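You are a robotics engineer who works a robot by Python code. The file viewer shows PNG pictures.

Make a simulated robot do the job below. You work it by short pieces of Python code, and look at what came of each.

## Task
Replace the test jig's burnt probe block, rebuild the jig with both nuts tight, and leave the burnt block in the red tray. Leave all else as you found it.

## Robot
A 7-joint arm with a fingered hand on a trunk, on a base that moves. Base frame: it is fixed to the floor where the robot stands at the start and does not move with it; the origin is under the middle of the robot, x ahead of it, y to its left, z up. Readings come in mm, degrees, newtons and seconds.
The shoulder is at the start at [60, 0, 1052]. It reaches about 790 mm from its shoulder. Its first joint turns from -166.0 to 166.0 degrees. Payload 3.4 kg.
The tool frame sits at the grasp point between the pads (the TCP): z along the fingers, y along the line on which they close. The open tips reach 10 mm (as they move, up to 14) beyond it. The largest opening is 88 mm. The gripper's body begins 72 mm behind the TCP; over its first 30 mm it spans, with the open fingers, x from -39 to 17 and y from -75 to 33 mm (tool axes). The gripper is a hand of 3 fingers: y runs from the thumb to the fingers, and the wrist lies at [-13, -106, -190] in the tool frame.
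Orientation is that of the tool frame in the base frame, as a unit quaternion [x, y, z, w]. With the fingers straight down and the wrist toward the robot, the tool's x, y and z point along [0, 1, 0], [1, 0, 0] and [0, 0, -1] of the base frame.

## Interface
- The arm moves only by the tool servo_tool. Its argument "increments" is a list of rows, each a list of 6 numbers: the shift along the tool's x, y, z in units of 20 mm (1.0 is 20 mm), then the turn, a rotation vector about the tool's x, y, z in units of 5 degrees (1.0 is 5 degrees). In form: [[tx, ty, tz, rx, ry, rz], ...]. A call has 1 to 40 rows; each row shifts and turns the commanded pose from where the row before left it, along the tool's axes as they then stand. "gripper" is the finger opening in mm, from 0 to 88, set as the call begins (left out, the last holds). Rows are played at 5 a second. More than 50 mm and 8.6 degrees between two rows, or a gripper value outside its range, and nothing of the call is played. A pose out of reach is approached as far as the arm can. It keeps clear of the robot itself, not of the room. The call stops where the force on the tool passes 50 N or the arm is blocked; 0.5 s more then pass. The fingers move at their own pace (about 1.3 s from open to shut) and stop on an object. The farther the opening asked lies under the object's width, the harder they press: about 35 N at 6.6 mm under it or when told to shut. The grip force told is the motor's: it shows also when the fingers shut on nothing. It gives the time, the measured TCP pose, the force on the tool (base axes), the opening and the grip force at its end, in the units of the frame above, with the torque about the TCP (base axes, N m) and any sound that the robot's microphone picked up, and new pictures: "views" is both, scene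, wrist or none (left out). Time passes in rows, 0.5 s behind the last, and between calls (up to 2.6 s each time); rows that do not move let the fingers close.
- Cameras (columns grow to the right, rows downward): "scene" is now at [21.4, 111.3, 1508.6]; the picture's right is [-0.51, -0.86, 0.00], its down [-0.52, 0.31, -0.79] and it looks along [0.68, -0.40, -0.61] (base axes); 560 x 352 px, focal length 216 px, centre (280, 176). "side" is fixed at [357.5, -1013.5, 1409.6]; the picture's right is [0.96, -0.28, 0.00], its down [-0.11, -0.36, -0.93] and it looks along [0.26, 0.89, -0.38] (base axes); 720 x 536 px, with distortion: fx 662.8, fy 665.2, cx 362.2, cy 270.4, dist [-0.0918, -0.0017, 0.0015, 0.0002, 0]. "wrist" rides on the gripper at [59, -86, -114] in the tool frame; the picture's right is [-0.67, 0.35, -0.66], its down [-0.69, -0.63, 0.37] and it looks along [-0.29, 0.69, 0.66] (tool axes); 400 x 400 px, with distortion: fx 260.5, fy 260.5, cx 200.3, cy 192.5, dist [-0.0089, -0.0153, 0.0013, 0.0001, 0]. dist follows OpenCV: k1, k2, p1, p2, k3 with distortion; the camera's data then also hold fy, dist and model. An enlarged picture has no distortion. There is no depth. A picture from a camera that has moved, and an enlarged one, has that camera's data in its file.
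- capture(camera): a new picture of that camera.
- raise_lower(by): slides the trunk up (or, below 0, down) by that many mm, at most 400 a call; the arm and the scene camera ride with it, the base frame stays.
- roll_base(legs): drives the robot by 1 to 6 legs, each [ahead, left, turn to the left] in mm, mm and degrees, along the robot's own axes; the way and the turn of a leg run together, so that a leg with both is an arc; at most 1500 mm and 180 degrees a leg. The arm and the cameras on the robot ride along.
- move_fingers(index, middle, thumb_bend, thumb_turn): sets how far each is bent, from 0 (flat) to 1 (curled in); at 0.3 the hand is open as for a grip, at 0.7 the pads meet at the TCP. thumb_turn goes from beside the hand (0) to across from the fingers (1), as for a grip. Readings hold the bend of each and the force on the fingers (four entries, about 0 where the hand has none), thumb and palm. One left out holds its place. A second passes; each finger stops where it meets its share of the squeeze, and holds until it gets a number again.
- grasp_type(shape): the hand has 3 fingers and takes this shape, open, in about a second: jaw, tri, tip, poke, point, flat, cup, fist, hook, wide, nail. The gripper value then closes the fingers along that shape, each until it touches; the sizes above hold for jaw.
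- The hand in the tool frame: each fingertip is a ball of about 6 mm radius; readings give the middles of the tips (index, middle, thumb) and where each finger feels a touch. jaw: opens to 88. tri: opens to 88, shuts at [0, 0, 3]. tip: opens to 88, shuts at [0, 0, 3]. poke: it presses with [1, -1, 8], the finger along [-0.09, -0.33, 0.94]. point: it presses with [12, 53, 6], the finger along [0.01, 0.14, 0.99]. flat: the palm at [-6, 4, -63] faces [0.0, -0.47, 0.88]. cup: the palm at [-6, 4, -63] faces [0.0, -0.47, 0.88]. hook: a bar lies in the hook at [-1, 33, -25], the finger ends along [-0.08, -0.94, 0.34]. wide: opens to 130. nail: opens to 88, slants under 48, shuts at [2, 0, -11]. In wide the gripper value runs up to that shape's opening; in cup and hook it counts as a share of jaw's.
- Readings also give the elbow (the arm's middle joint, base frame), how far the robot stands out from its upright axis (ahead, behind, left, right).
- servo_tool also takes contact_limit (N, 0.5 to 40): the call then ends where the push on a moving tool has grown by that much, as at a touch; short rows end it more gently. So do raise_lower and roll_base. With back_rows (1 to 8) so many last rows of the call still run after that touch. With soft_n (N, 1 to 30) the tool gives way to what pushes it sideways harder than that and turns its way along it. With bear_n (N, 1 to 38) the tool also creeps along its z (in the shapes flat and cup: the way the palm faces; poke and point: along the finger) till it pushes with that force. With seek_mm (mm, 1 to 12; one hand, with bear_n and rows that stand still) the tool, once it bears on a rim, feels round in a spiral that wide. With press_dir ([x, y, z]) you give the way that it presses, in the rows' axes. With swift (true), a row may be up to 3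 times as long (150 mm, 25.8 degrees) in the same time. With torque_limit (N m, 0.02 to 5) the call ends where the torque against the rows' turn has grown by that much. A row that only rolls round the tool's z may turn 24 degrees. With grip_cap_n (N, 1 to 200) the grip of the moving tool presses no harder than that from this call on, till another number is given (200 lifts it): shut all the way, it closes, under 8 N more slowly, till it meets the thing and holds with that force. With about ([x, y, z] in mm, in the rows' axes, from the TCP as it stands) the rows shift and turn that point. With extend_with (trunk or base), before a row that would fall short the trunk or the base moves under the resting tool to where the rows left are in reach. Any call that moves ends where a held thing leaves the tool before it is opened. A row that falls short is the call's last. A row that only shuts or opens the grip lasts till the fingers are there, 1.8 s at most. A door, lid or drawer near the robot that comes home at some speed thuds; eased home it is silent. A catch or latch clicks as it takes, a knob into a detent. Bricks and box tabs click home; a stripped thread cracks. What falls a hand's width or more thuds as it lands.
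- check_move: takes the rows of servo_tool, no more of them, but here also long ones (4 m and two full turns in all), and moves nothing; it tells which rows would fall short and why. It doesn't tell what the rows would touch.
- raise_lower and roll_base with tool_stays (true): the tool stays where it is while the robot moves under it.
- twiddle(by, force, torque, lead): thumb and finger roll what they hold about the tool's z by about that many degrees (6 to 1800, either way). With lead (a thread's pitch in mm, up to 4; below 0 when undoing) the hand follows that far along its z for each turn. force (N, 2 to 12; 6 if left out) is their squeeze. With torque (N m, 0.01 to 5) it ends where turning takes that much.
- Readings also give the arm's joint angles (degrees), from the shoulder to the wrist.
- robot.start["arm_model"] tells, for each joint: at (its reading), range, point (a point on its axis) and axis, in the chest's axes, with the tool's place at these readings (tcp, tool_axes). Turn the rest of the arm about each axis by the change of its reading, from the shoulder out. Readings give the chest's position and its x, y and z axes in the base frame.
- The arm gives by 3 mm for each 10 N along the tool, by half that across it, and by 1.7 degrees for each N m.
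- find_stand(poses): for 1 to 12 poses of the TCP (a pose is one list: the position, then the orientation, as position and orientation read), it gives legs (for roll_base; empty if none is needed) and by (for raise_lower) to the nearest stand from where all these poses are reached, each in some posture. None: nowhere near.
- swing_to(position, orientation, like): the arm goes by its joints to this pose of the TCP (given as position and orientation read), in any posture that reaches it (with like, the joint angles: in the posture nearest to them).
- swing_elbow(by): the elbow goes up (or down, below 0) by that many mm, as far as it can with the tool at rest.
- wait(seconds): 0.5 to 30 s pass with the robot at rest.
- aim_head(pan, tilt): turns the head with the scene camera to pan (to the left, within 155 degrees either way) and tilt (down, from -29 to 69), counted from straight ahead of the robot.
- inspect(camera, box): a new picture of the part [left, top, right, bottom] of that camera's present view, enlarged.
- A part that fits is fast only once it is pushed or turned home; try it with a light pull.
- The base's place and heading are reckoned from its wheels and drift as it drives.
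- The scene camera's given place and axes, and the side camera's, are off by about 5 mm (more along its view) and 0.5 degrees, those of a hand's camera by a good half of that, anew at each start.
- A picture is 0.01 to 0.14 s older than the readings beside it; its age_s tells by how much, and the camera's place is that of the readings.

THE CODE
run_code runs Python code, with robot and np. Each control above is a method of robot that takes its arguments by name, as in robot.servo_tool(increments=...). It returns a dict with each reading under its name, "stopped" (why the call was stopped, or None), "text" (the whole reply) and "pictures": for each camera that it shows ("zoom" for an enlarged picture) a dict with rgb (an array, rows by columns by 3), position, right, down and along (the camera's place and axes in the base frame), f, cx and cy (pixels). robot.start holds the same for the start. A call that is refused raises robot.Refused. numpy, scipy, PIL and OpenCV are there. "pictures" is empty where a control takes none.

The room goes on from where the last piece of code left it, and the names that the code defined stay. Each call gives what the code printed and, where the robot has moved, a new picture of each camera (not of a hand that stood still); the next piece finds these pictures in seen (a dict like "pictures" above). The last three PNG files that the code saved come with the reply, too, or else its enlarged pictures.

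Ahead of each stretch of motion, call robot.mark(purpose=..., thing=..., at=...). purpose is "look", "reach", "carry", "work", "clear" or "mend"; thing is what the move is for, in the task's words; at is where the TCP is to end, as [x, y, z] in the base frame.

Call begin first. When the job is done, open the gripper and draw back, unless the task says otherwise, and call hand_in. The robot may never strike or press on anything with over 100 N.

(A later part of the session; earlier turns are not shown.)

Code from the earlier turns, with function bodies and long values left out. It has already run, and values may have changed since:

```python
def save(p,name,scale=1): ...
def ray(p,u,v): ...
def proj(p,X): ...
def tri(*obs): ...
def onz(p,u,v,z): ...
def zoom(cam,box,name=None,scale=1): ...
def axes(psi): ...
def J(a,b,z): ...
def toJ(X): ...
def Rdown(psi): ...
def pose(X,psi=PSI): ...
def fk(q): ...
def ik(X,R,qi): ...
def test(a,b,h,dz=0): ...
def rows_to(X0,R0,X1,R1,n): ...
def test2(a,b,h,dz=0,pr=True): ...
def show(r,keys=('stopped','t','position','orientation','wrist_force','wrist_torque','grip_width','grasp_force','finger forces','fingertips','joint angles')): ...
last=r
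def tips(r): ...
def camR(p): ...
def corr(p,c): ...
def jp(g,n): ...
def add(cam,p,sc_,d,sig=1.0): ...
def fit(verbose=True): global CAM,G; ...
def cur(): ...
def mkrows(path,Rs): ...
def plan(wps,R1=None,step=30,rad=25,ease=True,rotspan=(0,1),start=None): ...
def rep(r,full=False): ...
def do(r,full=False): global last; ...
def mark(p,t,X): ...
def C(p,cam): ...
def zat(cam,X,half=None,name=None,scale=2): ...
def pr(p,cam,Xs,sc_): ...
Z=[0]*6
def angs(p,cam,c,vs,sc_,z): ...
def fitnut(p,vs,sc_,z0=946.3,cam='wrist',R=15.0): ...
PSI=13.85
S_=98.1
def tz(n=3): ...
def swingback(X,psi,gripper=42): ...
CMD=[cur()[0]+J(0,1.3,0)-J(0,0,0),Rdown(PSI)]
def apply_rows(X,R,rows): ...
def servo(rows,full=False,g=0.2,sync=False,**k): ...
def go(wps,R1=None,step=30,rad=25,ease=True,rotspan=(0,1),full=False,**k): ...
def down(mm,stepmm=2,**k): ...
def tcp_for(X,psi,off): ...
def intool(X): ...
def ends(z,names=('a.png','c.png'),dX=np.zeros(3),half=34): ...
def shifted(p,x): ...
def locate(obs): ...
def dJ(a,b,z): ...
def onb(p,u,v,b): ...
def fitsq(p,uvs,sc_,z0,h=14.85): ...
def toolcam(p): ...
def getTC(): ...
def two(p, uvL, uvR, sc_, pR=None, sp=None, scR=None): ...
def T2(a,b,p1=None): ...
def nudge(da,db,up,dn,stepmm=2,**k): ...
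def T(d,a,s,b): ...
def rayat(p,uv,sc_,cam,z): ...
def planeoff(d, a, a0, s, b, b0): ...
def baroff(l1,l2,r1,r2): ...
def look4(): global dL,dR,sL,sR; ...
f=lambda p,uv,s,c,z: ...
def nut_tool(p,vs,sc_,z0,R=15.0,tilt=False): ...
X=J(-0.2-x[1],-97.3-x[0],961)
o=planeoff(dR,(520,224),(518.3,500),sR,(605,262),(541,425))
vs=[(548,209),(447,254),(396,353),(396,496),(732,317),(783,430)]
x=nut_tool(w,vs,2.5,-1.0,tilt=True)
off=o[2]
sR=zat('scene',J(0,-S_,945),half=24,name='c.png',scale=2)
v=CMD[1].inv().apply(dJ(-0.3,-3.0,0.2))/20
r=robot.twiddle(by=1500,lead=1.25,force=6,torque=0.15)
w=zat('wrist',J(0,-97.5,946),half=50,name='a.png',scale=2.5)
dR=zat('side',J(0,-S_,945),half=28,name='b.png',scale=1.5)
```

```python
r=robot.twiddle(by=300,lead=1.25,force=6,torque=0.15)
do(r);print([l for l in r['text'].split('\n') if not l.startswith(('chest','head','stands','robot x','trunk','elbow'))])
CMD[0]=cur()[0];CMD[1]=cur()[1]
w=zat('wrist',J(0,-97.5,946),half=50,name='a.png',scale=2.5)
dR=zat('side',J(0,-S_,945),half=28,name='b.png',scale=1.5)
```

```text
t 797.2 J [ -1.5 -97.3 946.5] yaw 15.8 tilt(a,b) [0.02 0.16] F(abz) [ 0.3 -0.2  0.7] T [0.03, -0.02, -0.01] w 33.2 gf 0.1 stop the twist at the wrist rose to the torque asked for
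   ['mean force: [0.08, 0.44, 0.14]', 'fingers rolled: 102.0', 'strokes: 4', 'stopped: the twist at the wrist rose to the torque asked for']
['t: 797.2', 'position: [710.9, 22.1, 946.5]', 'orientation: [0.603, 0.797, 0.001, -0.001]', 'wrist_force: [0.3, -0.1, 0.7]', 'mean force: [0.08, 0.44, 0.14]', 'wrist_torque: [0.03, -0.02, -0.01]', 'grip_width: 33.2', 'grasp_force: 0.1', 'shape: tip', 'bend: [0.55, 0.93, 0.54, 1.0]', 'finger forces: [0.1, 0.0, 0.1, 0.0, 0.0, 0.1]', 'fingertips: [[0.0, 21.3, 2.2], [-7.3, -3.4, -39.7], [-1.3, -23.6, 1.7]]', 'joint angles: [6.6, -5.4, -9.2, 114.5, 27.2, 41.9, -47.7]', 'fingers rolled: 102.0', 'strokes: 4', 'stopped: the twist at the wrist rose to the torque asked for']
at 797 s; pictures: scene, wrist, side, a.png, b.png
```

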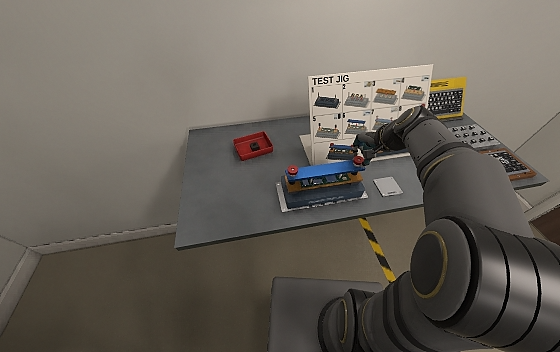

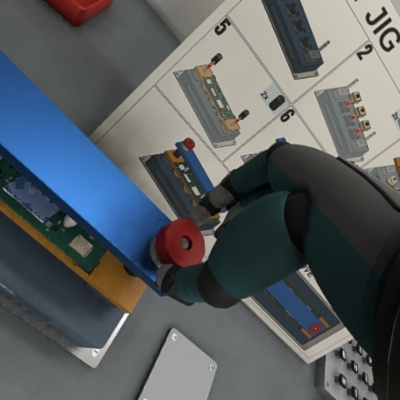

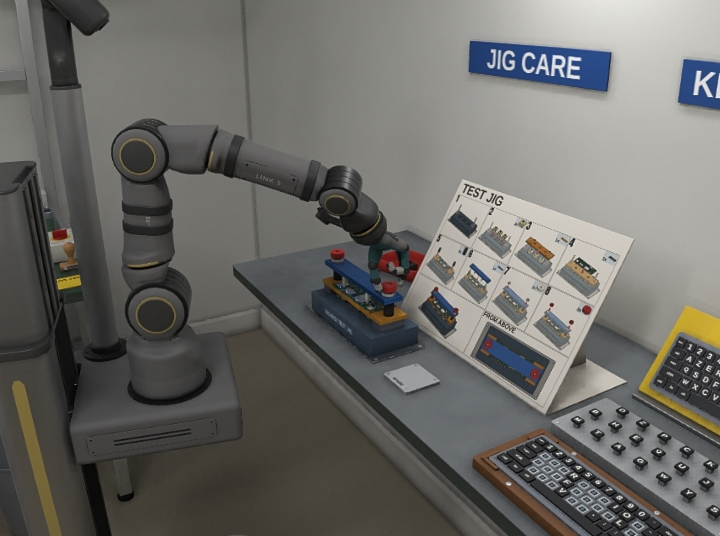

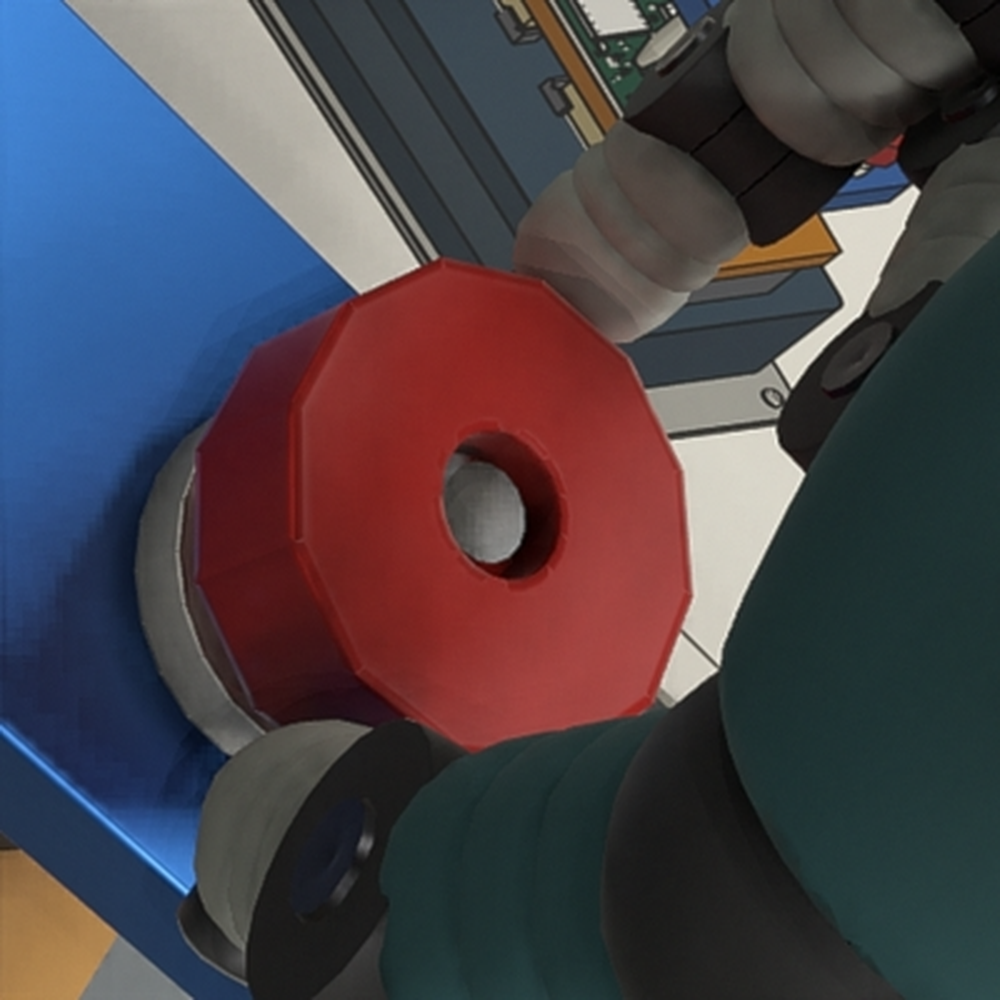

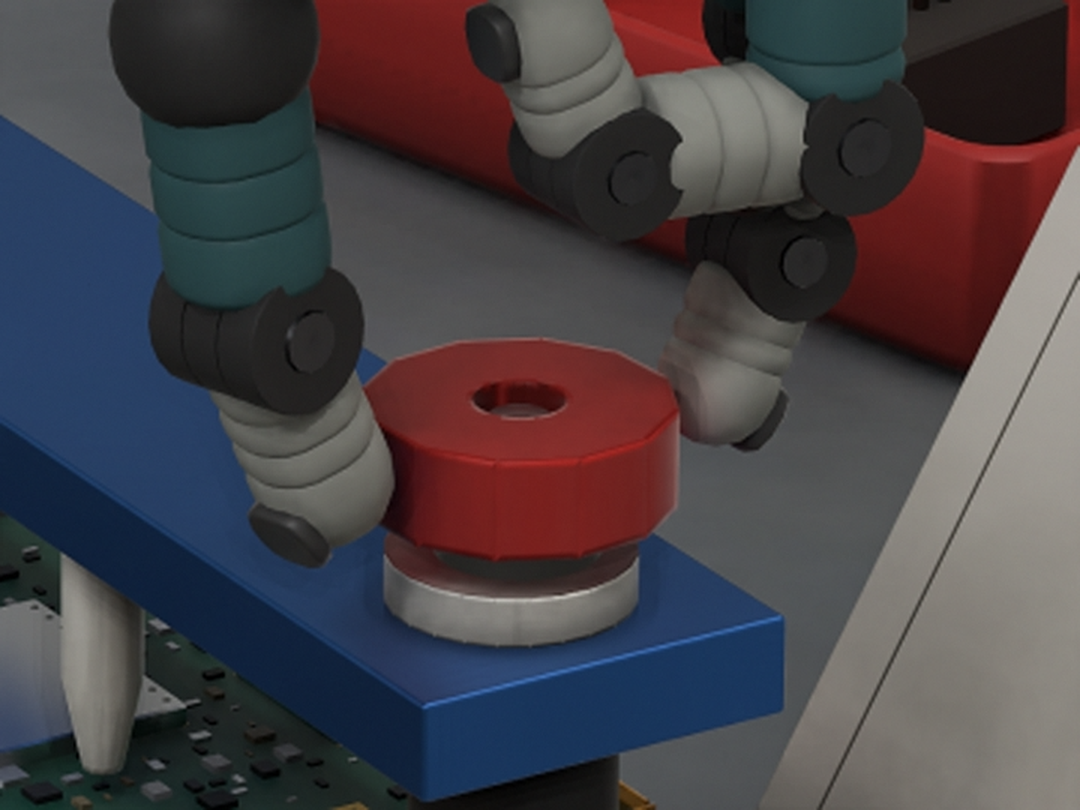

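```python
X=J(-90,-190,1050)
mark('clear','right nut',X)
wp=[J(-1.5,-97.3,1010),X]
rows=plan(wp,Rdown(PSI),30,35,True,(0.3,1),start=tuple(CMD))
t=robot.check_move(increments=rows)['text'];print(t)
if 'every row is in reach' in t:
    servo(rows,gripper=80,g=0.05)
d=zat('side',J(0,0,900),half=75,name='a.png',scale=1.5)
s=zat('scene',J(0,0,900),half=60,name='b.png',scale=2)
s2=zat('scene',J(200,190,830),half=45,name='c.png',scale=2)
```

```text
every row is in reach
fingertips at the last pose, as now bent (base frame): [[670.0, -83.0, 1046.0], [648.0, -96.0, 1089.0], [627.0, -95.0, 1047.0]]
t 799.7 J [ -90.2 -190.1 1049. ] yaw 13.8 tilt(a,b) [0. 0.] F(abz) [ 0.9 -0.  -0.5] T [0.0, 0.04, 0.04] w 79.5 gf 0.0 stop None
   ["joints allow a turn about the tool's z of: [150.0, -70.0]"]
   cmd [ -90. -190. 1050.] meas-cmd [-0.2 -0.1 -1. ]
at 800 s; pictures: scene, wrist, side, a.png, b.png, c.png
```

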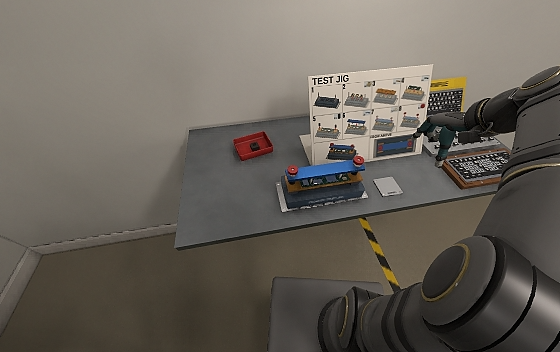

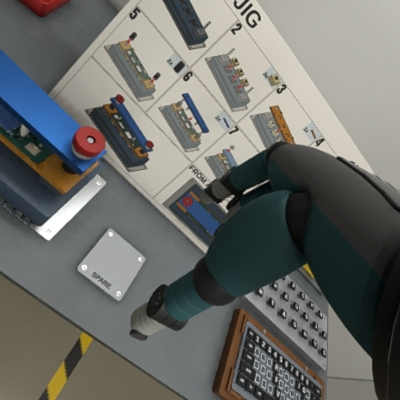

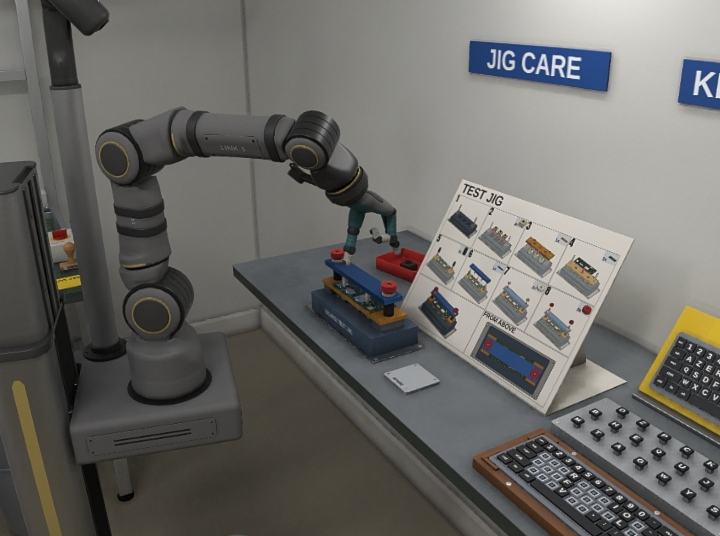

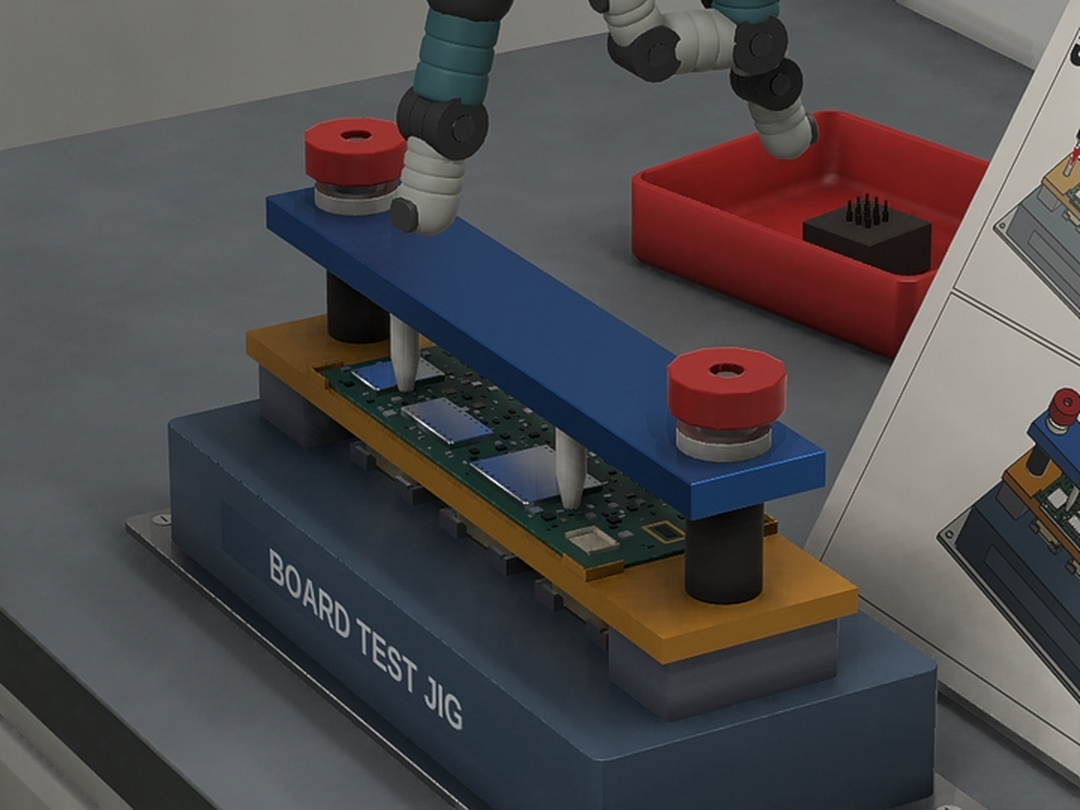

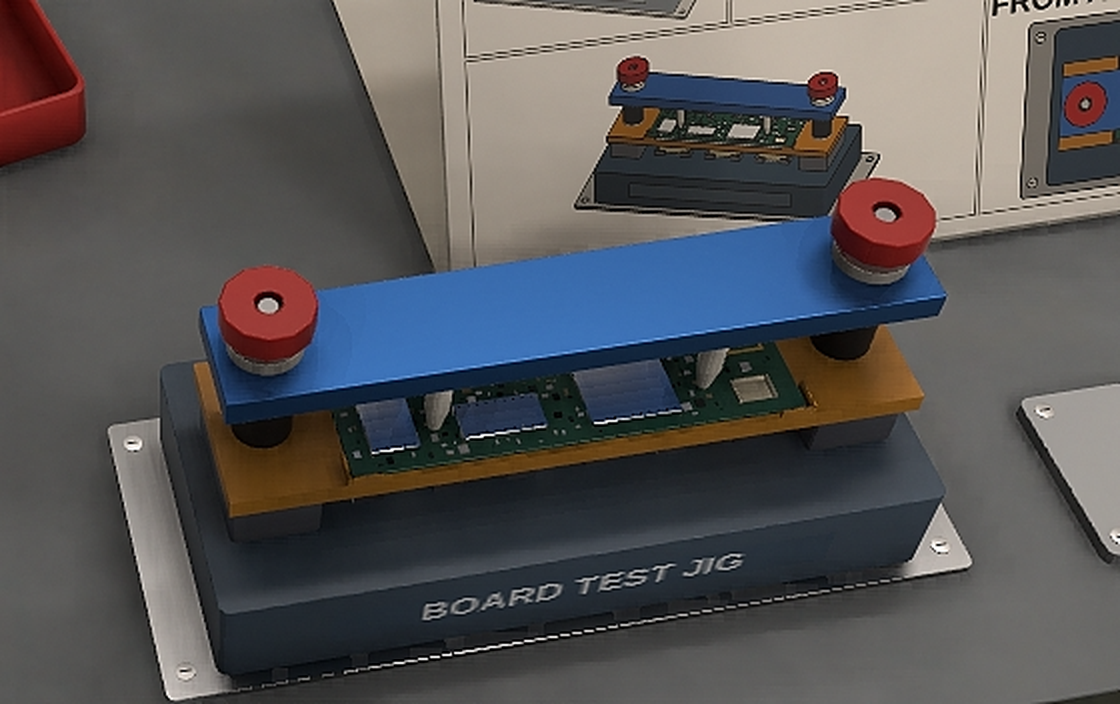

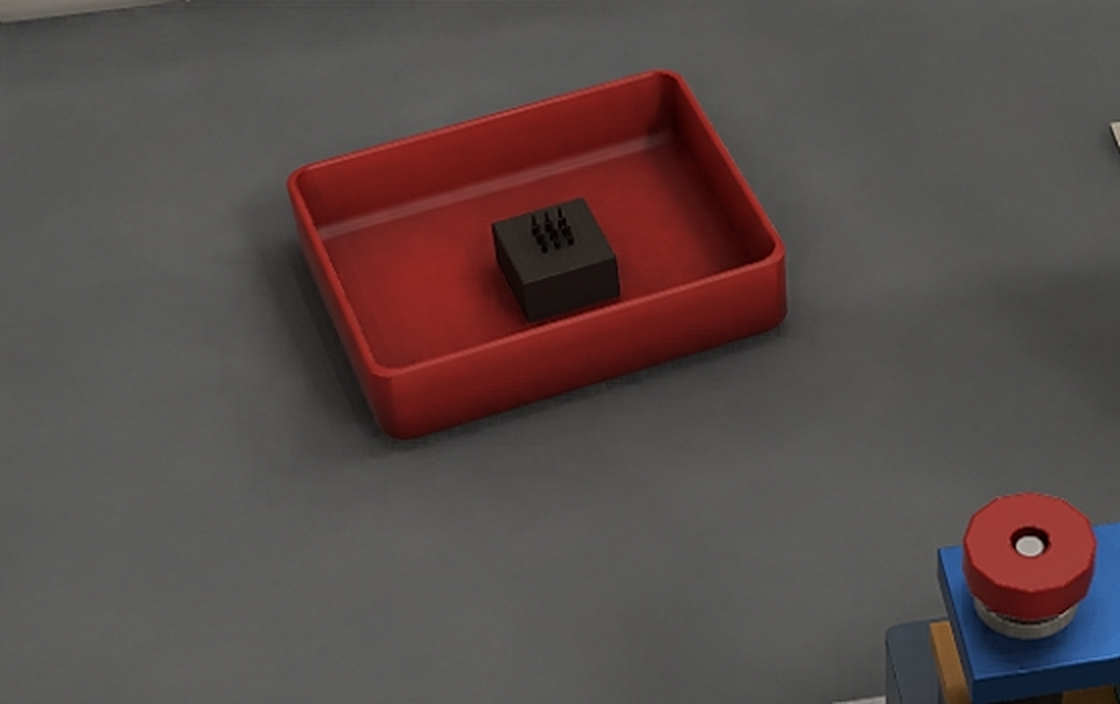

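```python
from PIL import Image
p0=robot.start['pictures']['side']['rgb'];p1=robot.capture(camera='side')['pictures']['side']['rgb']
df=np.abs(p0.astype(int)-p1.astype(int)).max(2)
Image.fromarray(np.clip(df*4,0,255).astype('uint8')).resize((1080,804)).save('a.png')
box=(300,235,450,400)
Image.fromarray(np.hstack([np.array(Image.fromarray(p).crop(box).resize((600,660),Image.LANCZOS)) for p in (p0,p1)])).save('b.png')
zoom('side',[440,10,720,218],'c.png',1)
```

```text
at 800 s; pictures: a.png, b.png, c.png
```

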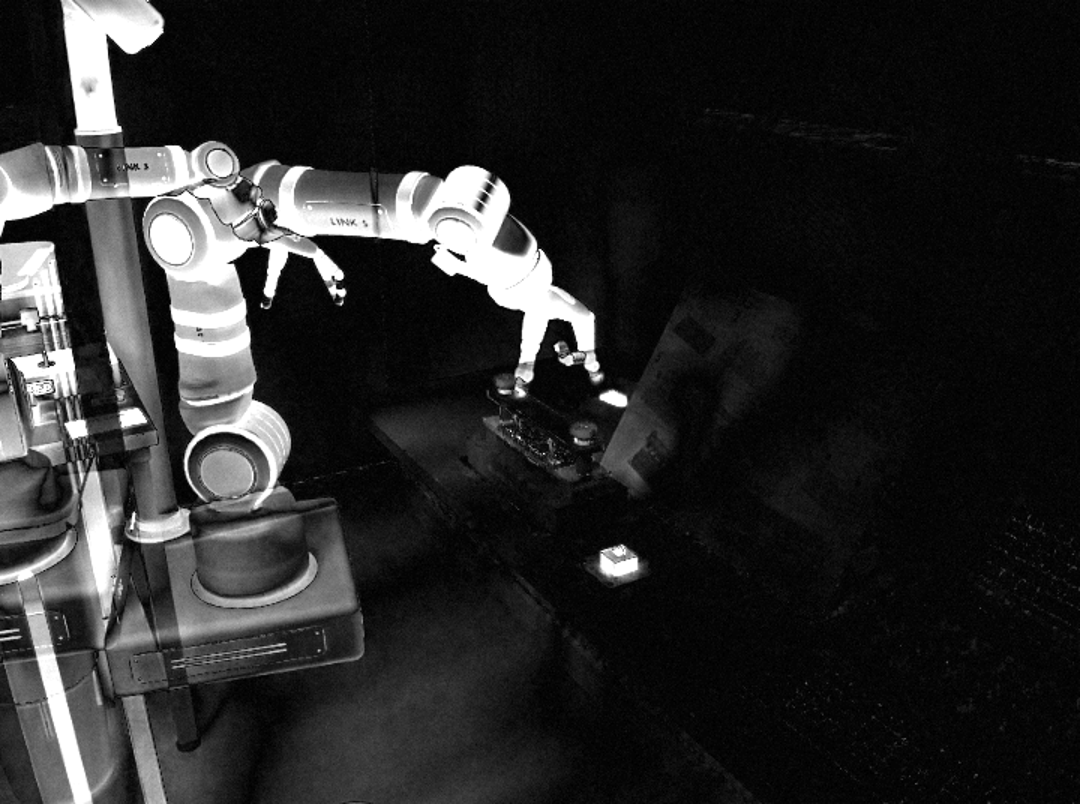

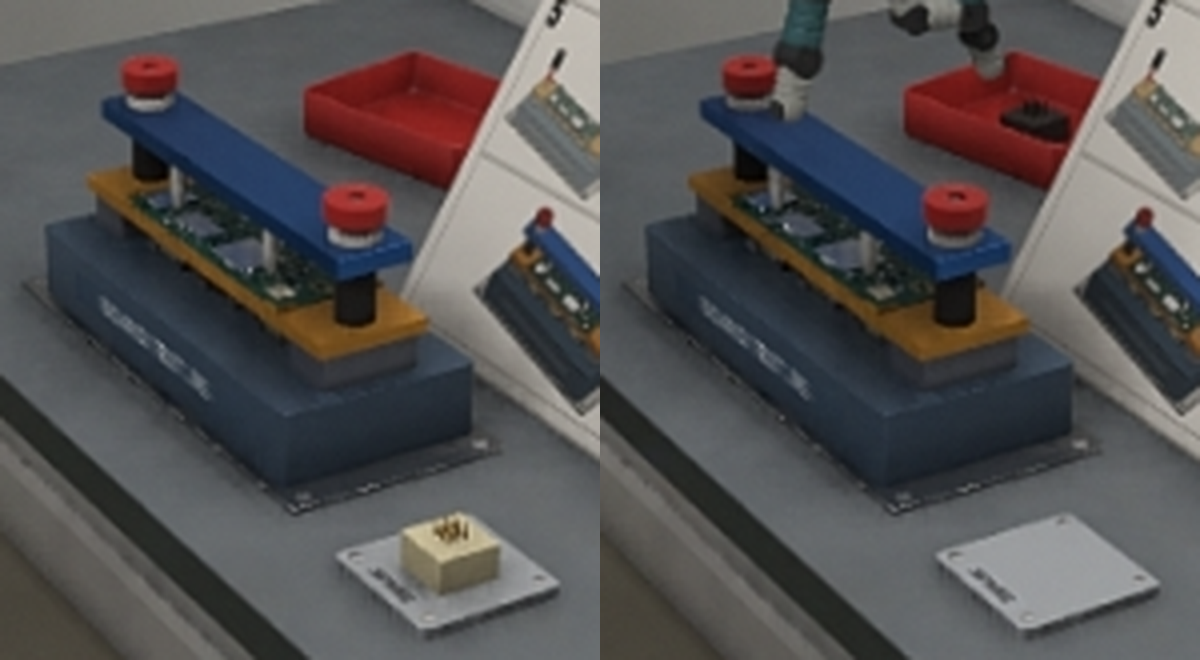

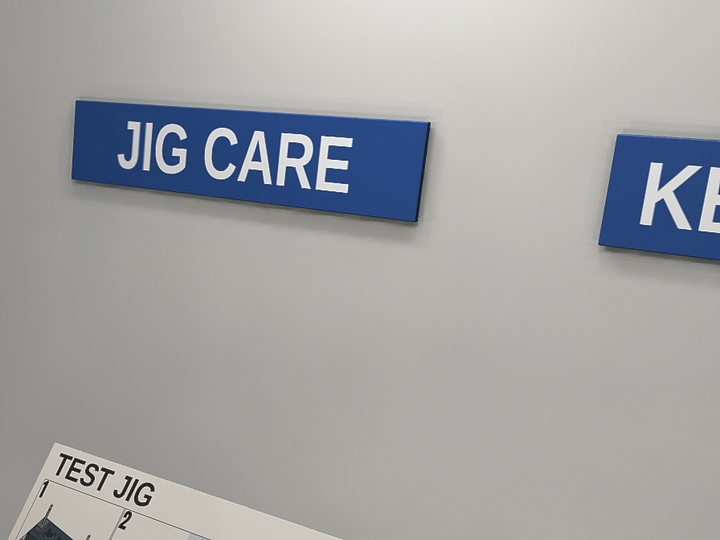

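Request:
hand_in()

```text
Handed in.
```

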